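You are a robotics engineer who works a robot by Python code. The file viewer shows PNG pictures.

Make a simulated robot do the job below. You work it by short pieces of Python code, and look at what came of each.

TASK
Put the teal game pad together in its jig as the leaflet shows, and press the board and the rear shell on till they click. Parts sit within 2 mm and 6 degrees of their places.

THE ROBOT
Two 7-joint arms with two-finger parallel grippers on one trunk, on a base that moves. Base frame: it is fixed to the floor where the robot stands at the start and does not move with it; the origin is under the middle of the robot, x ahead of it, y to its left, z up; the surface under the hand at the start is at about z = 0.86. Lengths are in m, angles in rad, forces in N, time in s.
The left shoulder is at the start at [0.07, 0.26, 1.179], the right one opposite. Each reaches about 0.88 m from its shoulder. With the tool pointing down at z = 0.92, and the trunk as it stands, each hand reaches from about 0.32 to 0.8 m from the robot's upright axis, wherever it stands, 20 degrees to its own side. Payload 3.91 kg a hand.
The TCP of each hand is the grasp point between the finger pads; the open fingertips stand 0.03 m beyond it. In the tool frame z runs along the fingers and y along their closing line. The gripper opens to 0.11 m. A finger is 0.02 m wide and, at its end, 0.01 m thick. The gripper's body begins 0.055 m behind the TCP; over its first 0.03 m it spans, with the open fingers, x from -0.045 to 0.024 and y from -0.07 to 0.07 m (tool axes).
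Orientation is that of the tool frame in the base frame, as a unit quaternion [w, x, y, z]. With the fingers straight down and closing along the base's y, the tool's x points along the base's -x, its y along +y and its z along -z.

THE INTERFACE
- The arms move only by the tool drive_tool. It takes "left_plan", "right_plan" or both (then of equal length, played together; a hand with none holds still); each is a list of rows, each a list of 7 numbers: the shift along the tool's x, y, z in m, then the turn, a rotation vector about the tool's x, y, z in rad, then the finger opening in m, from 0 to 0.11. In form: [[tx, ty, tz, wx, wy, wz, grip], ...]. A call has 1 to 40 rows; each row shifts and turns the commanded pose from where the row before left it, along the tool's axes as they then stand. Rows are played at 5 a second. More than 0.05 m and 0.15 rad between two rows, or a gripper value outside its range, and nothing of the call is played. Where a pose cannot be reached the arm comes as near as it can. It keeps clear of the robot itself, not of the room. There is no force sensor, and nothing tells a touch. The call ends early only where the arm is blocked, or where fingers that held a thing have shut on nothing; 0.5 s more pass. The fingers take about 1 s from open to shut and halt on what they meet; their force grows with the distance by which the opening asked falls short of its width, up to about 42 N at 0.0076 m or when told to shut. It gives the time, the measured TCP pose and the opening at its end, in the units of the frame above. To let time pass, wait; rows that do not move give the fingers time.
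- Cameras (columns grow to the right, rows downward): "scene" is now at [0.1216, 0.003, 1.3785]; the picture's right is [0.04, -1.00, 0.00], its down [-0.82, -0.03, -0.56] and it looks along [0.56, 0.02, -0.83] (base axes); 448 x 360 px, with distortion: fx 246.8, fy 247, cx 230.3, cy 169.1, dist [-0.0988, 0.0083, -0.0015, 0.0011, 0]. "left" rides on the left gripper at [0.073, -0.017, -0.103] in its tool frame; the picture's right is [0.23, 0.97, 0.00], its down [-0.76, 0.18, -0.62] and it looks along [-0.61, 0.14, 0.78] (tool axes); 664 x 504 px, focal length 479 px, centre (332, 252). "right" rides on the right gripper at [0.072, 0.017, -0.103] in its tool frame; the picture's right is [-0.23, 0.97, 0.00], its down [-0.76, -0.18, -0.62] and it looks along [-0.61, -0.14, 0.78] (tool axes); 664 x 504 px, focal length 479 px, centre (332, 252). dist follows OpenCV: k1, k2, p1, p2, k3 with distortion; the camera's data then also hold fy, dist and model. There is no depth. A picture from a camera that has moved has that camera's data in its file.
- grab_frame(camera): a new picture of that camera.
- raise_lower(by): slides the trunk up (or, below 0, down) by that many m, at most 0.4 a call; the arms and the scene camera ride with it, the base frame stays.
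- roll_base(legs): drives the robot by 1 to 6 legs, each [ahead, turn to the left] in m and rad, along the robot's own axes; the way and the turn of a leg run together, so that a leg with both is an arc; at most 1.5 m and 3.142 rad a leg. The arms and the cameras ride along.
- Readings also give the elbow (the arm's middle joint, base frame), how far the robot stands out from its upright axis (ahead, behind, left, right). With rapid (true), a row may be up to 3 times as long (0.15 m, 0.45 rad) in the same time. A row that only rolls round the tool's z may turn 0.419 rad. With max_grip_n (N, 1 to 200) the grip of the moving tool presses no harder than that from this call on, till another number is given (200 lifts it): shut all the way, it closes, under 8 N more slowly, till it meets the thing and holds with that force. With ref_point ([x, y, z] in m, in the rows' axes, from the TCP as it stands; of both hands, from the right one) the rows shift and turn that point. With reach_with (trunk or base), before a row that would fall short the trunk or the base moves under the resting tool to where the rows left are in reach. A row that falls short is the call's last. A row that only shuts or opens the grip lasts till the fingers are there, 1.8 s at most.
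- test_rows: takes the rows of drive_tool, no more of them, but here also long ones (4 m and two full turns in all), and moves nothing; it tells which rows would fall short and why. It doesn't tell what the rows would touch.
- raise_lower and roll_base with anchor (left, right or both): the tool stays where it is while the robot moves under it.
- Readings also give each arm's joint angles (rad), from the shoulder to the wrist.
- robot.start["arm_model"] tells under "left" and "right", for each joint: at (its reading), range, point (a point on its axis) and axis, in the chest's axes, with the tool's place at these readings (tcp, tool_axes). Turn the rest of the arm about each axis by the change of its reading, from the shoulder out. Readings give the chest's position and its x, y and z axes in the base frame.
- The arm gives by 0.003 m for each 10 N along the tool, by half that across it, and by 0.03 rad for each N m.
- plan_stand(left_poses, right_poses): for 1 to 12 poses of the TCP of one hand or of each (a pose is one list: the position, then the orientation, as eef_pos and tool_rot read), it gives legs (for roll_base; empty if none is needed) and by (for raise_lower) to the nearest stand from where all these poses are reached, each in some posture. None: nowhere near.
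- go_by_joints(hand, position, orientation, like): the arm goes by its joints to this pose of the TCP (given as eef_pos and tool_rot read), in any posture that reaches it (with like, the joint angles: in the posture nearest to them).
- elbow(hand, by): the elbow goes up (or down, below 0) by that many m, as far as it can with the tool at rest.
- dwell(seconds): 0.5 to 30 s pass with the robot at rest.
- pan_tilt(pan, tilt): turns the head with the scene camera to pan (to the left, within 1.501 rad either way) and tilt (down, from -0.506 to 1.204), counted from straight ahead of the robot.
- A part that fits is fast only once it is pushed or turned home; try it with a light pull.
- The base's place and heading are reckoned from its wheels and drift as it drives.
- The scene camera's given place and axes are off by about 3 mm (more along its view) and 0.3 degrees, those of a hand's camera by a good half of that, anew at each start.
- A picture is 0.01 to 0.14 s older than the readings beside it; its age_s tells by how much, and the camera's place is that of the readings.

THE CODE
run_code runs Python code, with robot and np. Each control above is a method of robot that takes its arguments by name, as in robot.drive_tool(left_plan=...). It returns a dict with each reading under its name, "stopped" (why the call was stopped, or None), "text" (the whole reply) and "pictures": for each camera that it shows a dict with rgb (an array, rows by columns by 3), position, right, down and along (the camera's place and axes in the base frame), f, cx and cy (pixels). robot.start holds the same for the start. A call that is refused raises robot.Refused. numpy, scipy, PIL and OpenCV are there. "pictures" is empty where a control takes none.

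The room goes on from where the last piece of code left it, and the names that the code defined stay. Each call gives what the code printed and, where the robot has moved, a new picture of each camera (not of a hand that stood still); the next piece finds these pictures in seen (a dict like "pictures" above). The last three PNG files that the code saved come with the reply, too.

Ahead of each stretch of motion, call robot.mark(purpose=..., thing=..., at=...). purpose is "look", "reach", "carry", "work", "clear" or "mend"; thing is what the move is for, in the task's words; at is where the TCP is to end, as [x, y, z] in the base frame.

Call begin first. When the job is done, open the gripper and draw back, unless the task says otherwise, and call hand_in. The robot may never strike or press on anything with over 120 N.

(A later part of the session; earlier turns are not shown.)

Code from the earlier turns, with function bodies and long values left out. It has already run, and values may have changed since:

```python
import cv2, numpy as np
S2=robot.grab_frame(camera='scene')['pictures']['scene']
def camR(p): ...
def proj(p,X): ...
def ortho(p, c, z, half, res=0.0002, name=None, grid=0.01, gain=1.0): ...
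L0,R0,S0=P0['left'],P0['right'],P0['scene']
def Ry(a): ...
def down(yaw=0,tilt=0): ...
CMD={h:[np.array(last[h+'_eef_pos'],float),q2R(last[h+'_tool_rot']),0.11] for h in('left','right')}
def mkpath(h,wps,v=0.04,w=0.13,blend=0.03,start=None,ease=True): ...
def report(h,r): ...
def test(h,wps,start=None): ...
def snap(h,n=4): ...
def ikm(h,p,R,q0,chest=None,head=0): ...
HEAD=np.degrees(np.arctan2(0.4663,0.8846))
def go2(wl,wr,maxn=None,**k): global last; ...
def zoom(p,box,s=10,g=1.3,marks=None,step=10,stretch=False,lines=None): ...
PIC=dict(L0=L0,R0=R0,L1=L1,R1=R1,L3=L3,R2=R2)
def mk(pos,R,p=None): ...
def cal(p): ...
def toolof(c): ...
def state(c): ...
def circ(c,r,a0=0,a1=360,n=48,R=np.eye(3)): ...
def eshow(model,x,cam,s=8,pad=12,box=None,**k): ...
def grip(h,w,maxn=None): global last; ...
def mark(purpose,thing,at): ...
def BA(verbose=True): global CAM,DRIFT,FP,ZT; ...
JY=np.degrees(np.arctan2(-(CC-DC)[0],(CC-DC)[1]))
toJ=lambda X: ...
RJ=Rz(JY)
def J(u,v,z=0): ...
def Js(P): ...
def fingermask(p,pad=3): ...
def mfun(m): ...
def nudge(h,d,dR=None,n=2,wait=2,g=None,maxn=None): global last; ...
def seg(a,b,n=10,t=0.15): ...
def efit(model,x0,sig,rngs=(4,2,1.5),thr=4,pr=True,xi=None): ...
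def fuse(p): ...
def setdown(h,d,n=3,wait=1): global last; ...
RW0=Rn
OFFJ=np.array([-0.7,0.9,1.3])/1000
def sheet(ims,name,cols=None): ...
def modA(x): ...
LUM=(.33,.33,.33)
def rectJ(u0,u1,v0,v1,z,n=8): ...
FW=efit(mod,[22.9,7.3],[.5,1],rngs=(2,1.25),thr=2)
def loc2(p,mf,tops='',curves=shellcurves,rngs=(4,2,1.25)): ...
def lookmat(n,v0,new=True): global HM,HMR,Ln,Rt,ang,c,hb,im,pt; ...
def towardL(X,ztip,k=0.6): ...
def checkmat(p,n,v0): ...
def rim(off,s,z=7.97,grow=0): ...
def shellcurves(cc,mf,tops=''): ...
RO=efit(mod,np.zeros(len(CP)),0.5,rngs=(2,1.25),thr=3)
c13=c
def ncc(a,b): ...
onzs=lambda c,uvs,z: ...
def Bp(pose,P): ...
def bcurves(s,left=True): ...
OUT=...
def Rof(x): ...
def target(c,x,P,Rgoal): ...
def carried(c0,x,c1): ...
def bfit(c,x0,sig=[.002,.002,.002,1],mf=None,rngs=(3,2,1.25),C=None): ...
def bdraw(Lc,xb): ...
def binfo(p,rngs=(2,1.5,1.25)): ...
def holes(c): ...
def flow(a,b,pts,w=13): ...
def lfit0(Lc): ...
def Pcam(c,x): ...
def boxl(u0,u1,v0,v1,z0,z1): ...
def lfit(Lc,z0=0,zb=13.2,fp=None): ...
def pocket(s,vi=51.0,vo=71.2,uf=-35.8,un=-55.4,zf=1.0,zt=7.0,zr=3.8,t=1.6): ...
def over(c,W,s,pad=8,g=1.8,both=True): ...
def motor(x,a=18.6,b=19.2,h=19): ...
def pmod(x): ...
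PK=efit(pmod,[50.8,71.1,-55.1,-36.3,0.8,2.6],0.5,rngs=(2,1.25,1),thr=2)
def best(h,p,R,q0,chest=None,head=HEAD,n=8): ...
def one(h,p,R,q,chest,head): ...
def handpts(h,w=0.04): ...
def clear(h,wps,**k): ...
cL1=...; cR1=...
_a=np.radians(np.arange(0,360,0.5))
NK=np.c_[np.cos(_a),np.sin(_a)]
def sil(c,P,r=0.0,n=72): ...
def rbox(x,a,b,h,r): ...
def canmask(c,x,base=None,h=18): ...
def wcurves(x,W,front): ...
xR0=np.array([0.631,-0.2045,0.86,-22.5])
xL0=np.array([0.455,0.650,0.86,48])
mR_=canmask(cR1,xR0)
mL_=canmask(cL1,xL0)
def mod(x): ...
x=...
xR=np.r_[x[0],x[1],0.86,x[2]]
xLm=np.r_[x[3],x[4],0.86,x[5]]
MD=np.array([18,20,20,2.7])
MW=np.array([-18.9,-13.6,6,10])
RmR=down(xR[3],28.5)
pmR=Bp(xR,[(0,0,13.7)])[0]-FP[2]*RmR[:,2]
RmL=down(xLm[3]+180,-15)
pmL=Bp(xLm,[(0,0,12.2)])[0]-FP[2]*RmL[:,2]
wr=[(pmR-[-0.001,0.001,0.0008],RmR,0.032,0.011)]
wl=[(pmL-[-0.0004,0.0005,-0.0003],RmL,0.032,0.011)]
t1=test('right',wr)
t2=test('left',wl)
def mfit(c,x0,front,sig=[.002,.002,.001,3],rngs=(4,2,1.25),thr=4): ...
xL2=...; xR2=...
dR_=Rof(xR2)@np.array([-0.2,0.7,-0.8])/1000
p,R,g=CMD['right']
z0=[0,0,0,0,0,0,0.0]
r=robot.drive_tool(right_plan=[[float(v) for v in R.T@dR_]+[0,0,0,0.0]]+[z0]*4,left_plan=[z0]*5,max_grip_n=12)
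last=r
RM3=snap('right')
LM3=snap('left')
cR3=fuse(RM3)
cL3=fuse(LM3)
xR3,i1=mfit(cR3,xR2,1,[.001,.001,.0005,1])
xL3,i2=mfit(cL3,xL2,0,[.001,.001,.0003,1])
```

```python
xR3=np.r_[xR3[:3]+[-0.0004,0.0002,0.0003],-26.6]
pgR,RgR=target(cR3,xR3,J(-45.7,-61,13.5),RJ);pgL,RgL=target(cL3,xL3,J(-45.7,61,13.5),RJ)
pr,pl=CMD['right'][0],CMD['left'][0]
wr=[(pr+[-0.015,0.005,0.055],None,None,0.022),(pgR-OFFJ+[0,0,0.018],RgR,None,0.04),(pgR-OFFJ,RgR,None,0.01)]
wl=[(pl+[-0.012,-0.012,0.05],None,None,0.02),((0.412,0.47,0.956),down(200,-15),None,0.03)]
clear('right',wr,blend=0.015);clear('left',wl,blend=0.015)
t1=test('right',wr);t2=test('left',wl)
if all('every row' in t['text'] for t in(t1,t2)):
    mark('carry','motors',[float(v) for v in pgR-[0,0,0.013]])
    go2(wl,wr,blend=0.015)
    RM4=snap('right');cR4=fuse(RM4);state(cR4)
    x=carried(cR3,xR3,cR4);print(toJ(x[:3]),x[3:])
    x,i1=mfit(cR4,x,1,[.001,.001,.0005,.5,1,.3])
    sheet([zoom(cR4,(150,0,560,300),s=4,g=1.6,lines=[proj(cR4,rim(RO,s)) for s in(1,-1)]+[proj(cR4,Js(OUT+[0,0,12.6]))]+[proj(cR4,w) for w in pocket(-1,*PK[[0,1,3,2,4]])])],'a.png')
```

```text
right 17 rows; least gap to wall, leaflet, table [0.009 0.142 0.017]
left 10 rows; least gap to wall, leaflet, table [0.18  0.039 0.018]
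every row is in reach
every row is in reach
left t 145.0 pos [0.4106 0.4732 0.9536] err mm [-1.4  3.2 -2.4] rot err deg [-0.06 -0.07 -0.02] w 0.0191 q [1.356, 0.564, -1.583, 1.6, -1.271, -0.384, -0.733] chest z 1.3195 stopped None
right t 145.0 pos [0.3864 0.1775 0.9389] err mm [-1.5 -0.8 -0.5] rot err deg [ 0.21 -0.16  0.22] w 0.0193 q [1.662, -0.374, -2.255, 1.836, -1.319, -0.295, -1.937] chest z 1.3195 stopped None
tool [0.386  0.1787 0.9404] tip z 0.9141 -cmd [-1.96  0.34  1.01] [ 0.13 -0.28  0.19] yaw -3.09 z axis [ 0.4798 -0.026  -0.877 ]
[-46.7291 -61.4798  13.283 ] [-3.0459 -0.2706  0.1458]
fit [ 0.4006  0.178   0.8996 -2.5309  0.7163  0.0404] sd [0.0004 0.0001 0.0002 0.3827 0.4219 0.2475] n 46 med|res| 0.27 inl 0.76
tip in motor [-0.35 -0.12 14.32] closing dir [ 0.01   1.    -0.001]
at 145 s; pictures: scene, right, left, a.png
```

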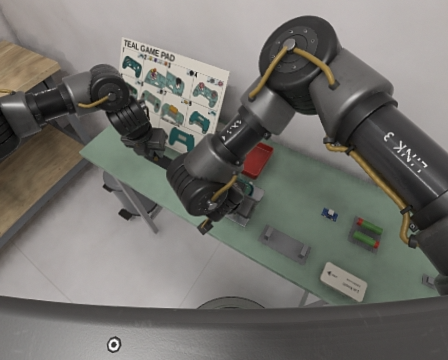

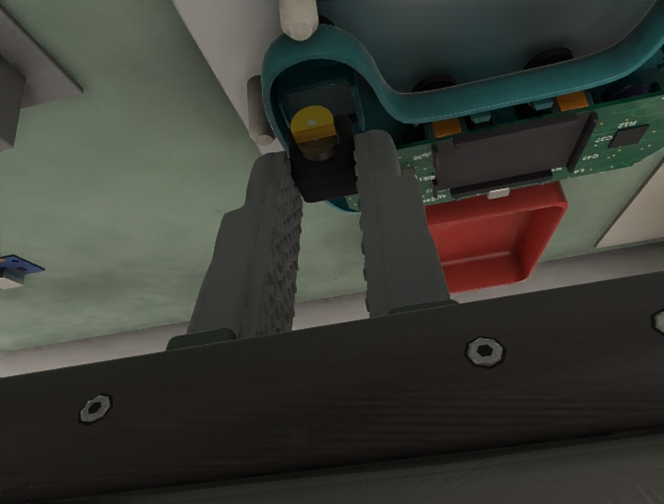

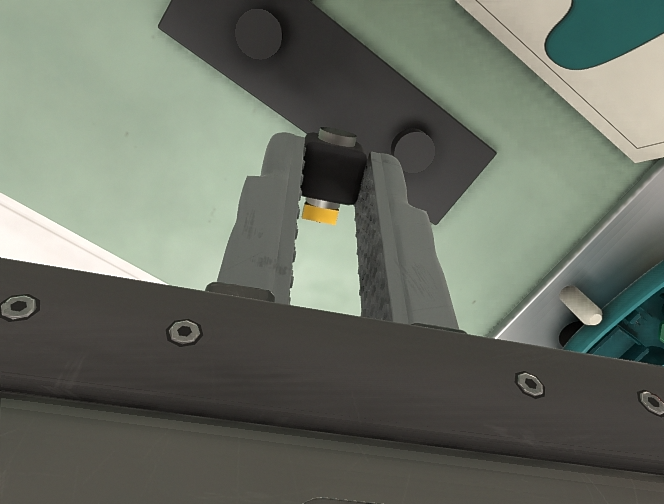

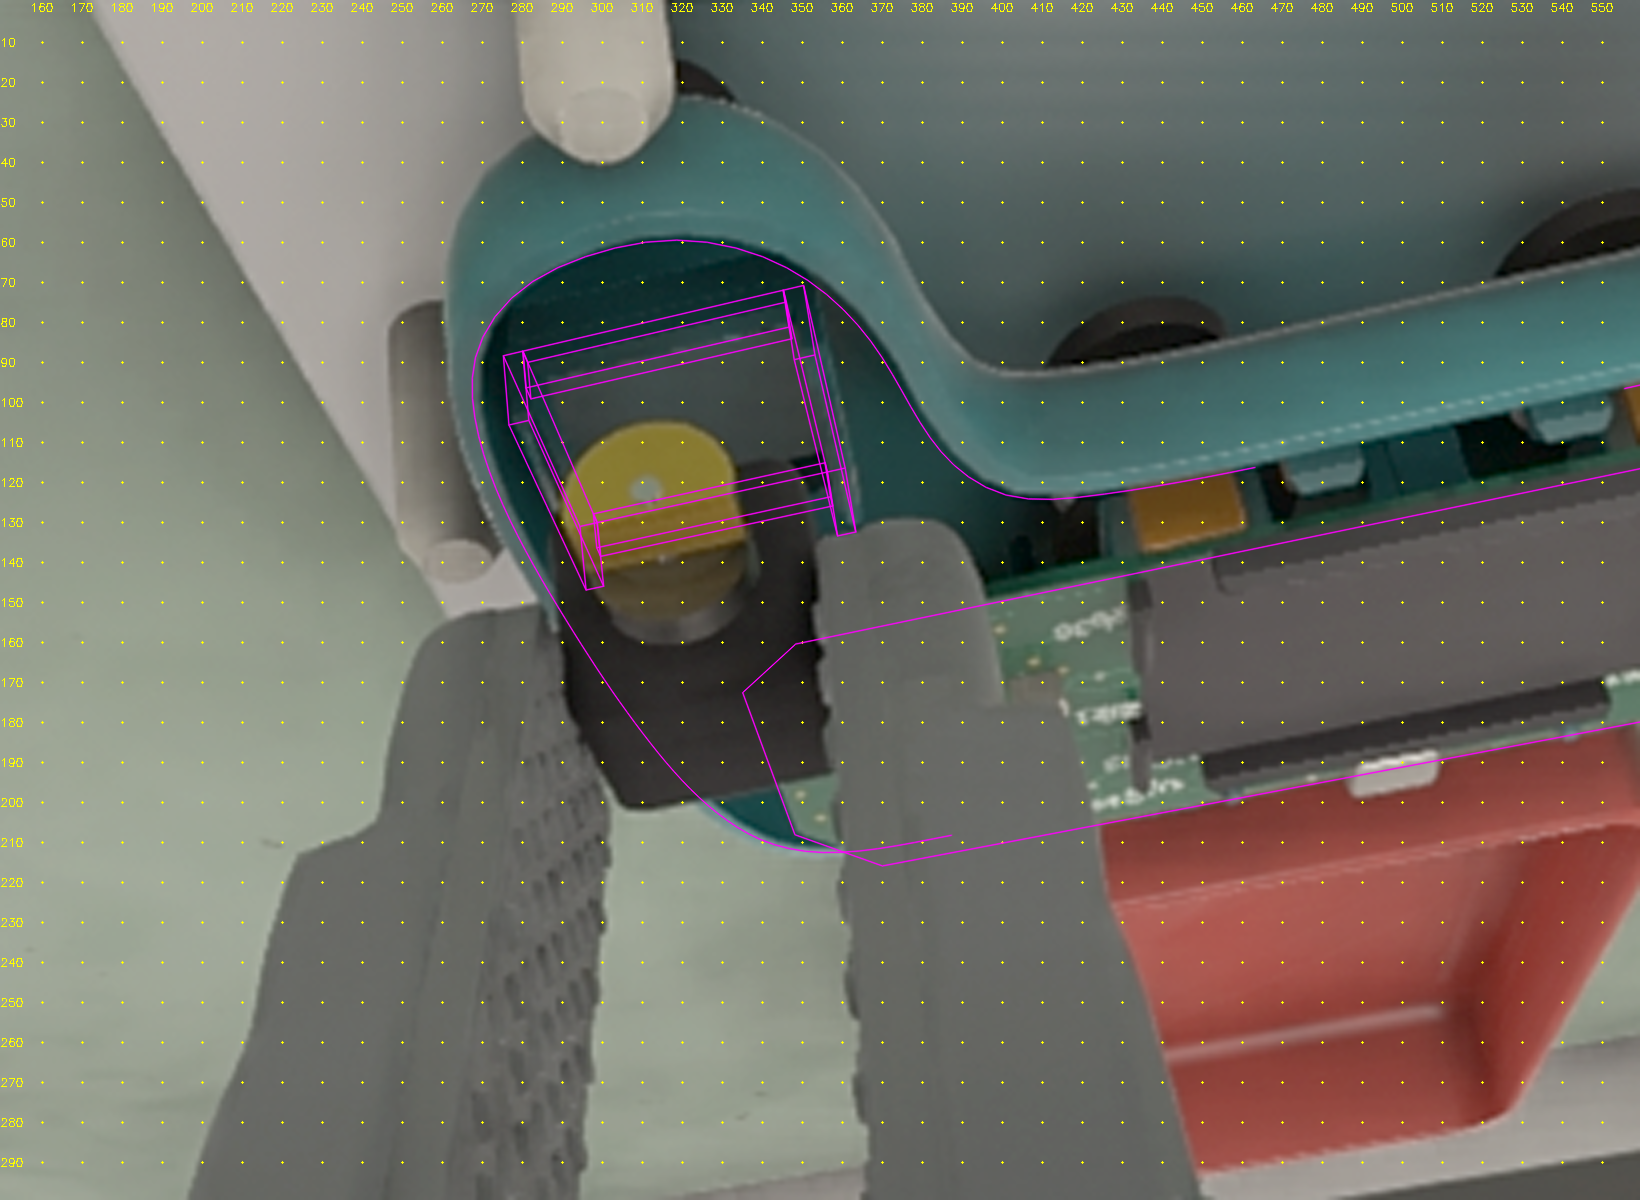

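```python
def hullmask(m,c,P): cv2.fillConvexPoly(m,cv2.convexHull(np.clip(proj(c,P),-3000,3000).round().astype(np.int32)),1);return m
def cube(u0,u1,v0,v1,z0,z1): return np.array([(u,v,z) for u in(u0,u1) for v in(v0,v1) for z in(z0,z1)],float)
MOT=[cube(-10,10,-11,11,-.5,20.5),cube(-20,14,-7,7,3,17)]
EXTRA=[]
def loc3(p,held=(),rngs=(3,2,1.25),board=True,rimmask=None):
    c0=fuse(p);ctr=toolof(c0)[0]+0.04*toolof(c0)[1][:,2];m=fingermask(p)
    for P in list(held)+EXTRA: hullmask(m,c0,P)
    mb=hullmask(hullmask(m.copy(),c0,Js(cube(-29.5,10,-28,28,12.6,17))),c0,Js(cube(10,19,-6,6,12.6,17)))
    mr=hullmask(mb.copy(),c0,Js(np.r_[OUT*1.02+[0,0,13.2],OUT*1.02+[0,0,10.6]]))
    for cl in[cube(-33,-29,6,13,5,11),cube(-32,-23,71,77,5,11),cube(19,24,16,28,5,11),cube(-32,-27,15,27,2,12)]:
        for s in(1,-1): hullmask(mr,c0,Js(cl*[1,s,1]))
    cur=[(rim(RO,s),dict(mask=mfun(mr),chan=LUM,sign=-s)) for s in(1,-1)]+[(seg(J(FW[0],a,FW[1]),J(FW[0],b,FW[1]),12,0),dict(mask=mfun(mr))) for a,b in((-14,14),(30,46),(-46,-30))]
    if board: cur+=[(Js(seg(OUT[i],OUT[i+1],24 if i in(0,4) else 8,0.08)+[0,0,12.6]),dict(mask=mfun(mb))) for i in range(8)]
    def cam(x): Rr=cv2.Rodrigues(x[3:6])[0];return mk(ctr+Rr@(c0['position']-ctr)+x[:3],Rr@camR(c0),c0)
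    def mod(x): c=cam(x);return [(c,a,o) for a,o in cur]
    x=efit(mod,np.zeros(6),[.0007]*3+[.0015,.0015,.004],rngs=rngs,thr=2.5);c=cam(x);state(c);c['show']=lambda box,s:eshow(mod,x,c0,box=box,s=s,g=1.6);return c
def minfo(p,c0,x0,s,**k):
    x=carried(c0,x0,fuse(p));c=loc3(p,[Bp(x,q) for q in MOT],**k);x=carried(c0,x0,c)
    print('motor off its place',(toJ(x[:3])-[-45.7,s*61,0.3]).round(2),'yaw %.2f'%(x[3]-JY),x[4:].round(2));return c,x
cR4,x=minfo(RM4,cR3,xR3,-1)
print(flow(RM3,RM4,[(311,122),(334,135),(297,142),(305,199)],9))
sheet([cR4['show']((240,0,664,230),4)],'a.png')
```

```text
fit [ 0.0002 -0.0007  0.0001  0.0012 -0.0008  0.0005] sd [0.0001 0.     0.0001 0.0007 0.0009 0.0011] n 75 med|res| 0.10 inl 0.99
tool [0.3861 0.1779 0.9405] tip z 0.9142 -cmd [-1.83 -0.37  1.09] [ 0.2  -0.32  0.22] yaw -3.10 z axis [ 0.4805 -0.0247 -0.8766]
motor off its place [-0.84 -1.12 13.07] yaw 0.22 [-0.31  0.22]
[[0.21, -0.4], [-0.66, -0.52], [-2.29, -4.97], [-0.65, -1.66]]
at 145 s; pictures: a.png
```

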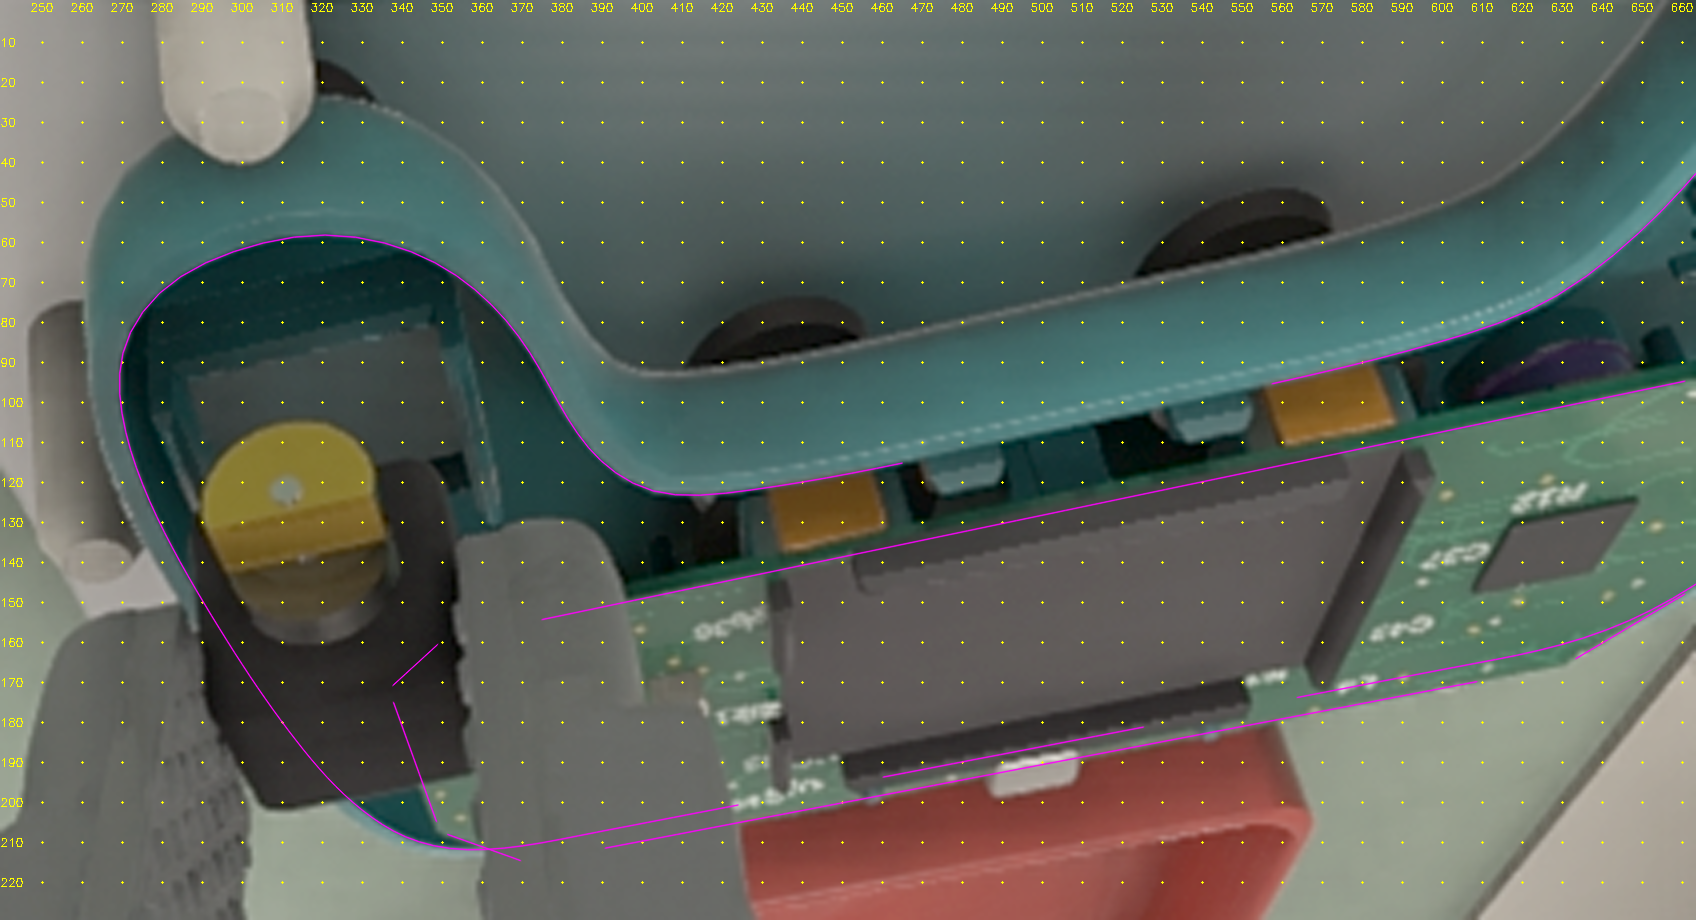

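```python
setdown('right',RJ@np.array([0.4,0.6,-6.8])/1000,n=2,wait=1)
RM5=snap('right');cR5,x=minfo(RM5,cR3,xR3,-1)
sheet([cR5['show']((240,20,480,230),6)],'a.png')
```

```text
right t 145.8 pos [0.3875 0.1801 0.9324] err mm [-0.8  1.2 -0.2] rot err deg [ 0.21 -0.16  0.22] w 0.0193 q [1.646, -0.375, -2.267, 1.817, -1.311, -0.304, -1.95] chest z 1.3195 stopped None
fit [-0.0001 -0.0004 -0.0004  0.001  -0.0016  0.0016] sd [0.0001 0.     0.0001 0.0006 0.0008 0.001 ] n 78 med|res| 0.08 inl 0.96
tool [0.3869 0.1791 0.9337] tip z 0.9074 -cmd [-1.43  0.21  1.1 ] [ 0.2  -0.26  0.3 ] yaw -3.01 z axis [ 0.4796 -0.024  -0.8772]
motor off its place [-0.12  0.1   6.26] yaw 0.30 [-0.25  0.21]
at 146 s; pictures: scene, right, a.png
```

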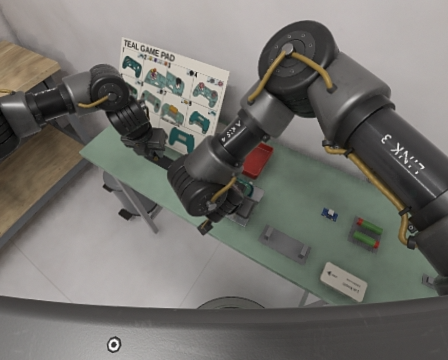

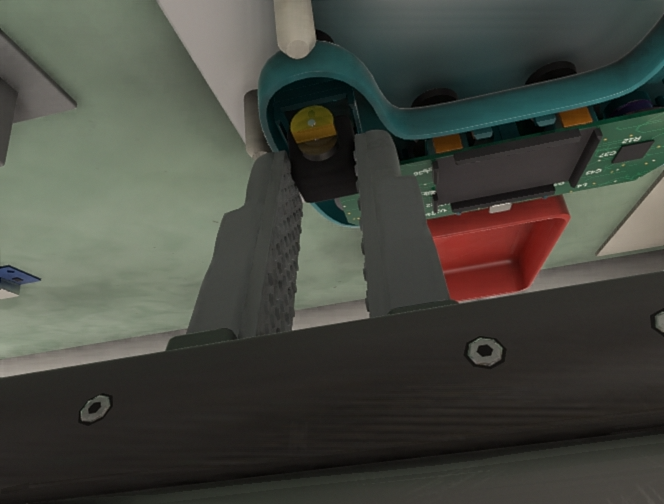

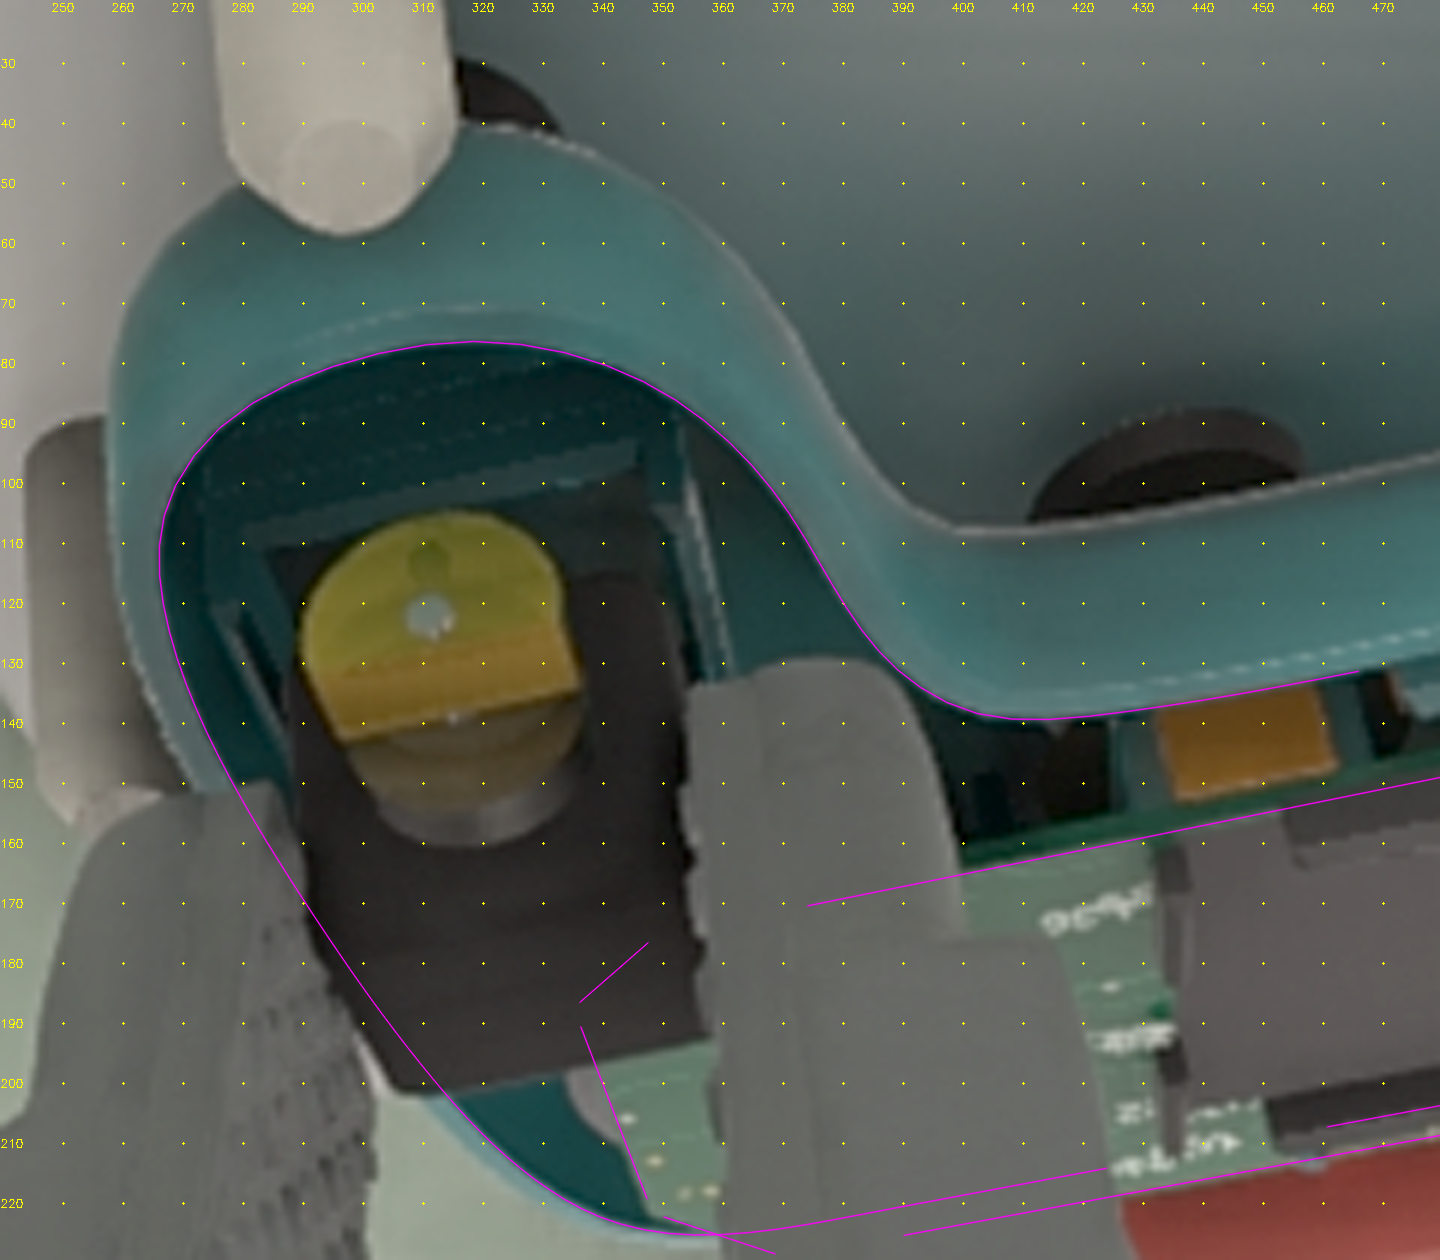

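```python
for z in(0,1,2,3,4):
    print(z,'near rib inner top',[toJ(q).round(1).tolist() for q in onzs(cR4,[(288,94),(348,81)],J(0,0,z)[2])],'far rib base/top',[toJ(q).round(1).tolist() for q in onzs(cR4,[(350,114),(352,122)],J(0,0,z)[2])])
    print('    c13 near rib base/top',[toJ(q).round(1).tolist() for q in onzs(c13,[(503.5,110),(509,110),(448.7,110)],J(0,0,z)[2])])
```

```text
0 near rib inner top [[-52.9, -70.6, 0.0], [-52.5, -51.0, 0.0]] far rib base/top [[-36.6, -53.0, 0.0], [-32.1, -53.0, 0.0]]
    c13 near rib base/top [[-55.7, -61.1, 0.0], [-57.5, -61.1, 0.0], [-37.1, -60.1, 0.0]]
1 near rib inner top [[-54.0, -70.4, 1.0], [-53.6, -50.9, 1.0]] far rib base/top [[-37.8, -52.9, 1.0], [-33.3, -52.9, 1.0]]
    c13 near rib base/top [[-55.3, -61.4, 1.0], [-57.1, -61.5, 1.0], [-36.9, -60.5, 1.0]]
2 near rib inner top [[-55.1, -70.2, 2.0], [-54.7, -50.9, 2.0]] far rib base/top [[-39.1, -52.8, 2.0], [-34.6, -52.8, 2.0]]
    c13 near rib base/top [[-54.9, -61.8, 2.0], [-56.7, -61.9, 2.0], [-36.6, -60.9, 2.0]]
3 near rib inner top [[-56.2, -69.9, 3.0], [-55.8, -50.8, 3.0]] far rib base/top [[-40.3, -52.7, 3.0], [-35.9, -52.8, 3.0]]
    c13 near rib base/top [[-54.5, -62.2, 3.0], [-56.3, -62.3, 3.0], [-36.3, -61.3, 3.0]]
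4 near rib inner top [[-57.3, -69.7, 4.0], [-56.9, -50.7, 4.0]] far rib base/top [[-41.6, -52.7, 4.0], [-37.2, -52.7, 4.0]]
    c13 near rib base/top [[-54.1, -62.6, 4.0], [-55.9, -62.7, 4.0], [-36.0, -61.7, 4.0]]
at 146 s; pictures: none, as the robot has not moved
```

```python
def minfo(p,c0,x0,s,**k):
    x=carried(c0,x0,fuse(p));c=loc3(p,[Bp(x,q) for q in MOT],**k);x=carried(c0,x0,c)
    print('motor off its place',(toJ(x[:3])-[-46,s*61,0]).round(2),'yaw %.2f'%(x[3]-JY),x[4:].round(2));return c,x
nudge('right',(0,0,-0.0072),n=3,wait=1)
RM6=snap('right');cR6,x=minfo(RM6,cR3,xR3,-1)
print(flow(RM5,RM6,[(311,122),(334,135),(297,142),(305,199)],9))
sheet([cR6['show']((240,20,480,230),6)],'a.png')
```

```text
right t 146.7 pos [0.3864 0.1791 0.9259] err mm [-1.9  0.2  0.5] rot err deg [ 0.21 -0.16  0.22] w 0.0193 q [1.628, -0.379, -2.279, 1.803, -1.307, -0.314, -1.953] chest z 1.3195 stopped None
fit [-0.0001  0.0003  0.0003  0.0016 -0.0013  0.0017] sd [0.0002 0.0001 0.0001 0.0006 0.001  0.001 ] n 64 med|res| 0.07 inl 0.98
tool [0.3866 0.1788 0.9269] tip z 0.9006 -cmd [-1.78 -0.06  1.5 ] [ 0.17 -0.28  0.33] yaw -2.97 z axis [ 0.4798 -0.0241 -0.877 ]
motor off its place [-0.13 -0.2  -0.23] yaw 0.33 [-0.27  0.19]
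[[-13.44, 11.21], [-0.03, 0.02], [0.07, 0.01], [1.31, 7.81]]
at 147 s; pictures: scene, right, a.png
```

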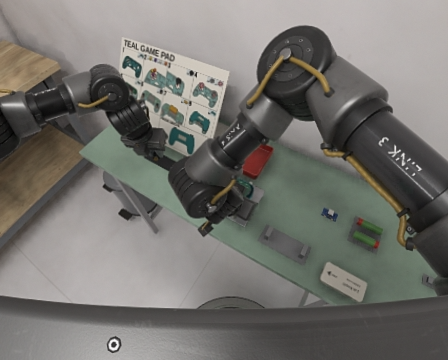

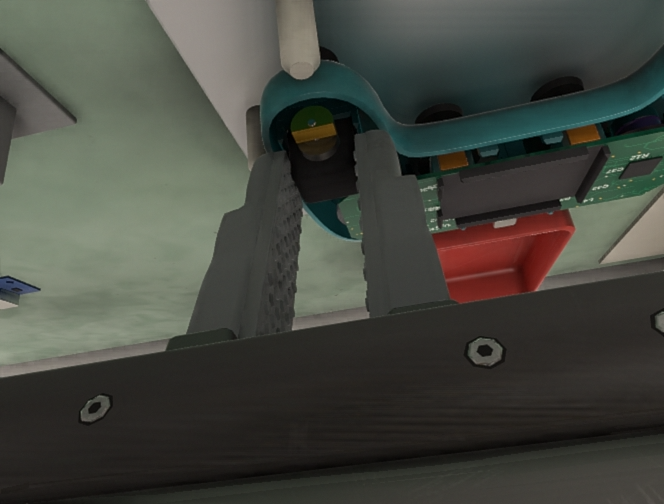

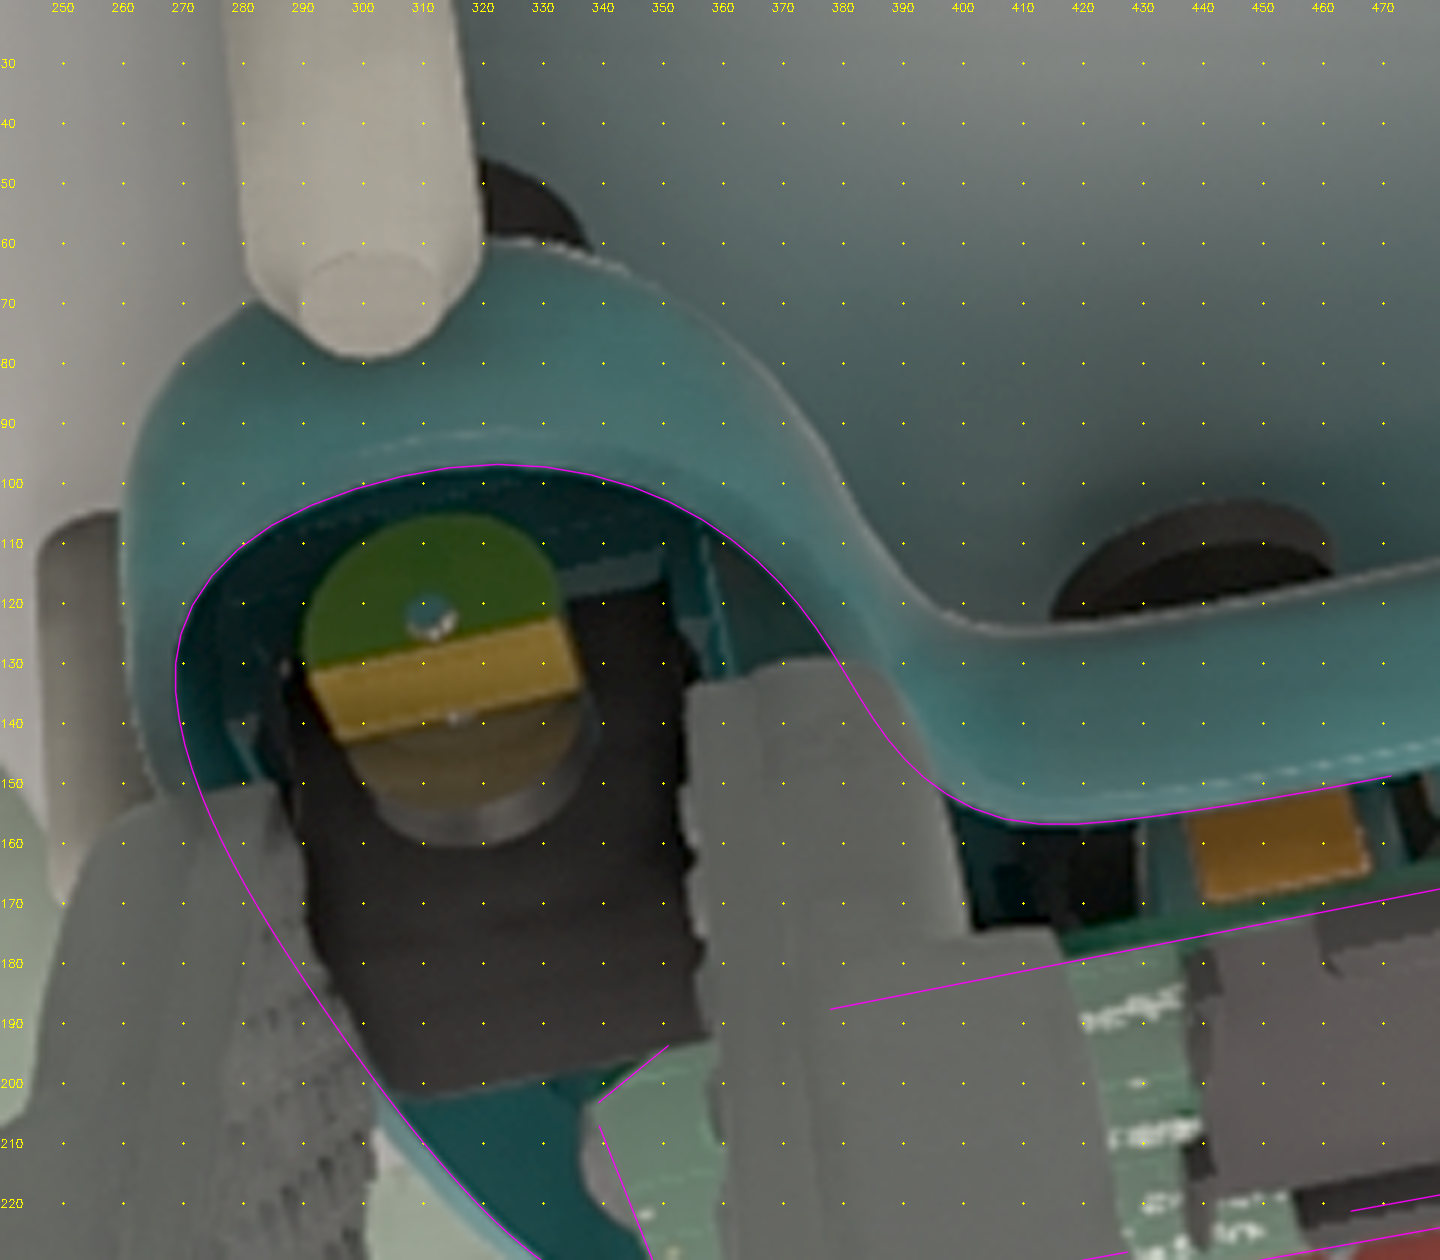

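```python
mark('clear','motors',[float(v) for v in CMD['right'][0]+[-0.005,0,0.03]])
grip('right',0.028)
RM7=snap('right');print(flow(RM6,RM7,[(311,122),(334,135),(297,142),(300,78),(450,168)],9))
allp={k:v for k,v in globals().items() if isinstance(v,dict) and 'rgb' in v and 'position' in v and not k.startswith('_')}
allp.update({'P'+k:v for k,v in PIC.items()})
def views(P,mind=0.45):
    out=[];seenid=set()
    for k,c in allp.items():
        if id(c['rgb']) in seenid or np.linalg.norm(c['position'])<0.5: continue
        d=(np.array(P)-c['position'])@camR(c)[:,2]
        if d<0.03: continue
        uv=proj(c,np.array(P));H_,W_=c['rgb'].shape[:2]
        if -30<uv[0]<W_+30 and -30<uv[1]<(H_ if W_<600 else 380): seenid.add(id(c['rgb']));out.append((k,round(float(d),2),uv.round().tolist()))
    return out
print(views((0.322,-0.417,0.868)));print(views((0.565,-0.418,0.88)))
```

```text
right t 147.3 pos [0.3864 0.1794 0.9258] err mm [-1.9  0.5  0.4] rot err deg [ 0.21 -0.16  0.22] w 0.0283 q [1.628, -0.379, -2.279, 1.803, -1.306, -0.314, -1.955] chest z 1.3195 stopped None
[[-0.81, 0.82], [-0.3, 0.69], [-0.41, 0.68], [-0.27, 0.66], [1.62, 0.0]]
[('S2', 0.66, [275.0, 184.0]), ('R0', 0.43, [-12.0, 111.0]), ('S0', 0.52, [418.0, 229.0]), ('S3', 0.52, [444.0, 331.0]), ('RW0', 0.25, [408.0, 345.0]), ('S4', 0.52, [444.0, 331.0]), ('SC5', 0.52, [444.0, 330.0])]
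[('S2', 0.77, [216.0, 136.0]), ('R0', 0.56, [118.0, 309.0]), ('S0', 0.65, [390.0, 143.0]), ('S3', 0.63, [454.0, 243.0]), ('S4', 0.63, [454.0, 243.0]), ('SC5', 0.63, [453.0, 242.0])]
at 147 s; pictures: scene, right
```

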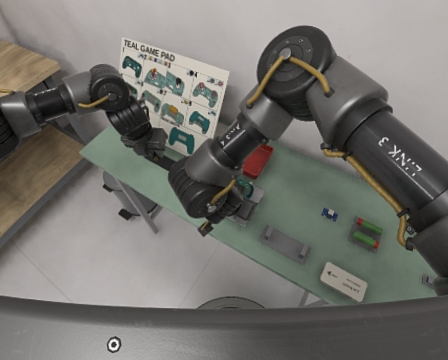

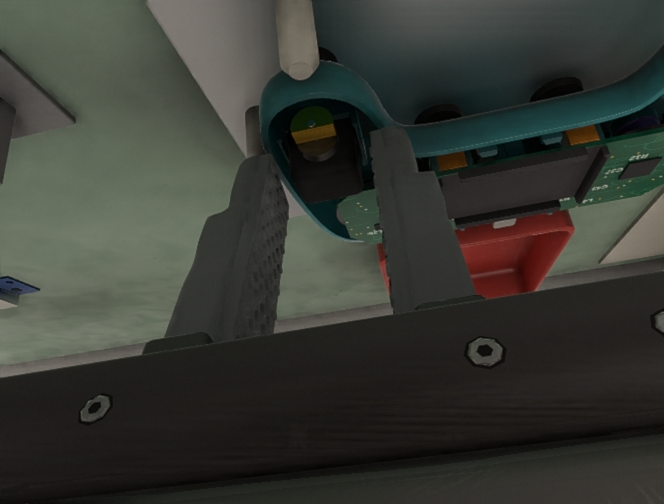

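```python
sheet([ortho(CAM['R0'],(0.322,-0.417),0.868,0.06,0.0002,gain=1.3),ortho(cal(RW0),(0.322,-0.417),0.868,0.06,0.0002,gain=1.3),ortho(S0,(0.322,-0.417),0.868,0.06,0.0002,gain=1.3)],'a.png')
sheet([ortho(S0,(0.47,-0.40),0.87,(0.22,0.24),0.0005,gain=1.3,grid=0.05),ortho(S2,(0.47,-0.40),0.87,(0.22,0.24),0.0005,gain=1.3,grid=0.05)],'b.png')
sheet([zoom(RM7,(240,60,440,250),s=6,g=2.0)],'c.png')
p=CMD['right'][0]
for yaw in(-68,-248):
    wr=[(p+[-0.004,0,0.032],None,None,0.016),((0.47,-0.12,0.955),down(-45 if yaw>-100 else -110,8),0.05),((0.44,-0.33,0.95),down(-70 if yaw>-100 else -200),0.055),((0.322,-0.417,0.935),down(yaw),0.055),((0.322,-0.417,0.895),down(yaw),0.055)]
    test('right',wr)
    q=np.array(last['right_joint angles'])
    for pp,R,g in mkpath('right',wr)[::3]+[mkpath('right',wr)[-1]]:
        q,e,m,j=ikm('right',pp,R,q,None,HEAD);print('   ',pp.round(3),q.round(2),round(e,4),round(m,2),j)
```

```text
every row is in reach
    [0.387 0.179 0.933] [ 1.64 -0.38 -2.27  1.82 -1.31 -0.3  -1.95] 0.0003 0.03 2
    [0.4   0.123 0.957] [ 1.74 -0.25 -2.27  2.04 -1.25 -0.28 -1.77] 0.0002 0.15 2
    [0.433 0.009 0.956] [ 1.73  0.11 -2.32  2.27 -1.19 -0.38 -1.66] 0.0001 0.24 4
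    [ 0.465 -0.105  0.955] [ 1.69  0.64 -2.27  2.34 -1.18 -0.4  -1.85] 0.0002 0.17 4
    [ 0.455 -0.222  0.953] [ 1.67  1.16 -2.24  2.4  -1.19 -0.43 -2.06] 0.0002 0.11 4
    [ 0.43  -0.334  0.949] [ 0.89  1.65 -1.47  2.33 -1.09 -0.35 -2.41] 0.0001 0.18 4
    [ 0.338 -0.405  0.937] [ 1.51  2.04 -2.16  2.38 -1.07 -0.43 -2.82] 0.0002 0.14 4
    [ 0.322 -0.417  0.895] [ 0.34  1.79 -1.72  2.28 -0.22 -0.48 -2.97] 0.0004 0.03 7
every row is in reach
    [0.387 0.179 0.933] [ 1.64 -0.38 -2.27  1.82 -1.31 -0.3  -1.95] 0.0003 0.03 2
    [0.393 0.15  0.957] [ 1.73 -0.33 -2.26  1.94 -1.28 -0.22 -1.73] 0.0002 0.07 2
    [0.41  0.09  0.957] [ 1.74 -0.19 -2.29  2.05 -1.23 -0.19 -1.42] 0.0002 0.22 2
    [0.427 0.03  0.956] [ 1.74  0.01 -2.31  2.15 -1.18 -0.19 -1.17] 0.0001 0.26 3
    [ 0.444 -0.031  0.956] [ 1.72  0.29 -2.29  2.22 -1.18 -0.2  -1.  ] 0.0001 0.28 3
    [ 0.462 -0.091  0.955] [ 1.7   0.6  -2.25  2.25 -1.17 -0.2  -0.92] 0.0001 0.27 4
    [ 0.466 -0.146  0.954] [ 1.69  0.85 -2.24  2.28 -1.16 -0.21 -0.76] 0.0001 0.24 4
    [ 0.459 -0.197  0.953] [ 1.68  1.06 -2.23  2.33 -1.18 -0.27 -0.54] 0.0001 0.19 4
    [ 0.452 -0.248  0.952] [ 1.68  1.28 -2.22  2.35 -1.19 -0.31 -0.36] 0.0002 0.17 4
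    [ 0.445 -0.298  0.951] [ 1.67  1.51 -2.18  2.34 -1.2  -0.33 -0.21] 0.0002 0.18 4
    [ 0.42  -0.345  0.947] [ 1.09  1.69 -1.69  2.34 -1.08 -0.36 -0.04] 0.0001 0.17 4
    [ 0.366 -0.384  0.941] [ 0.76  1.84 -1.67  2.37 -0.75 -0.43  0.12] 0.0001 0.14 4
    [ 0.322 -0.417  0.915] [ 0.71  1.88 -1.93  2.32 -0.41 -0.47  0.18] 0.0001 0.19 4
    [ 0.322 -0.417  0.895] [ 0.75  1.82 -2.01  2.28 -0.36 -0.48  0.16] 0.0001 0.24 4
at 147 s; pictures: scene, a.png, b.png, c.png
```

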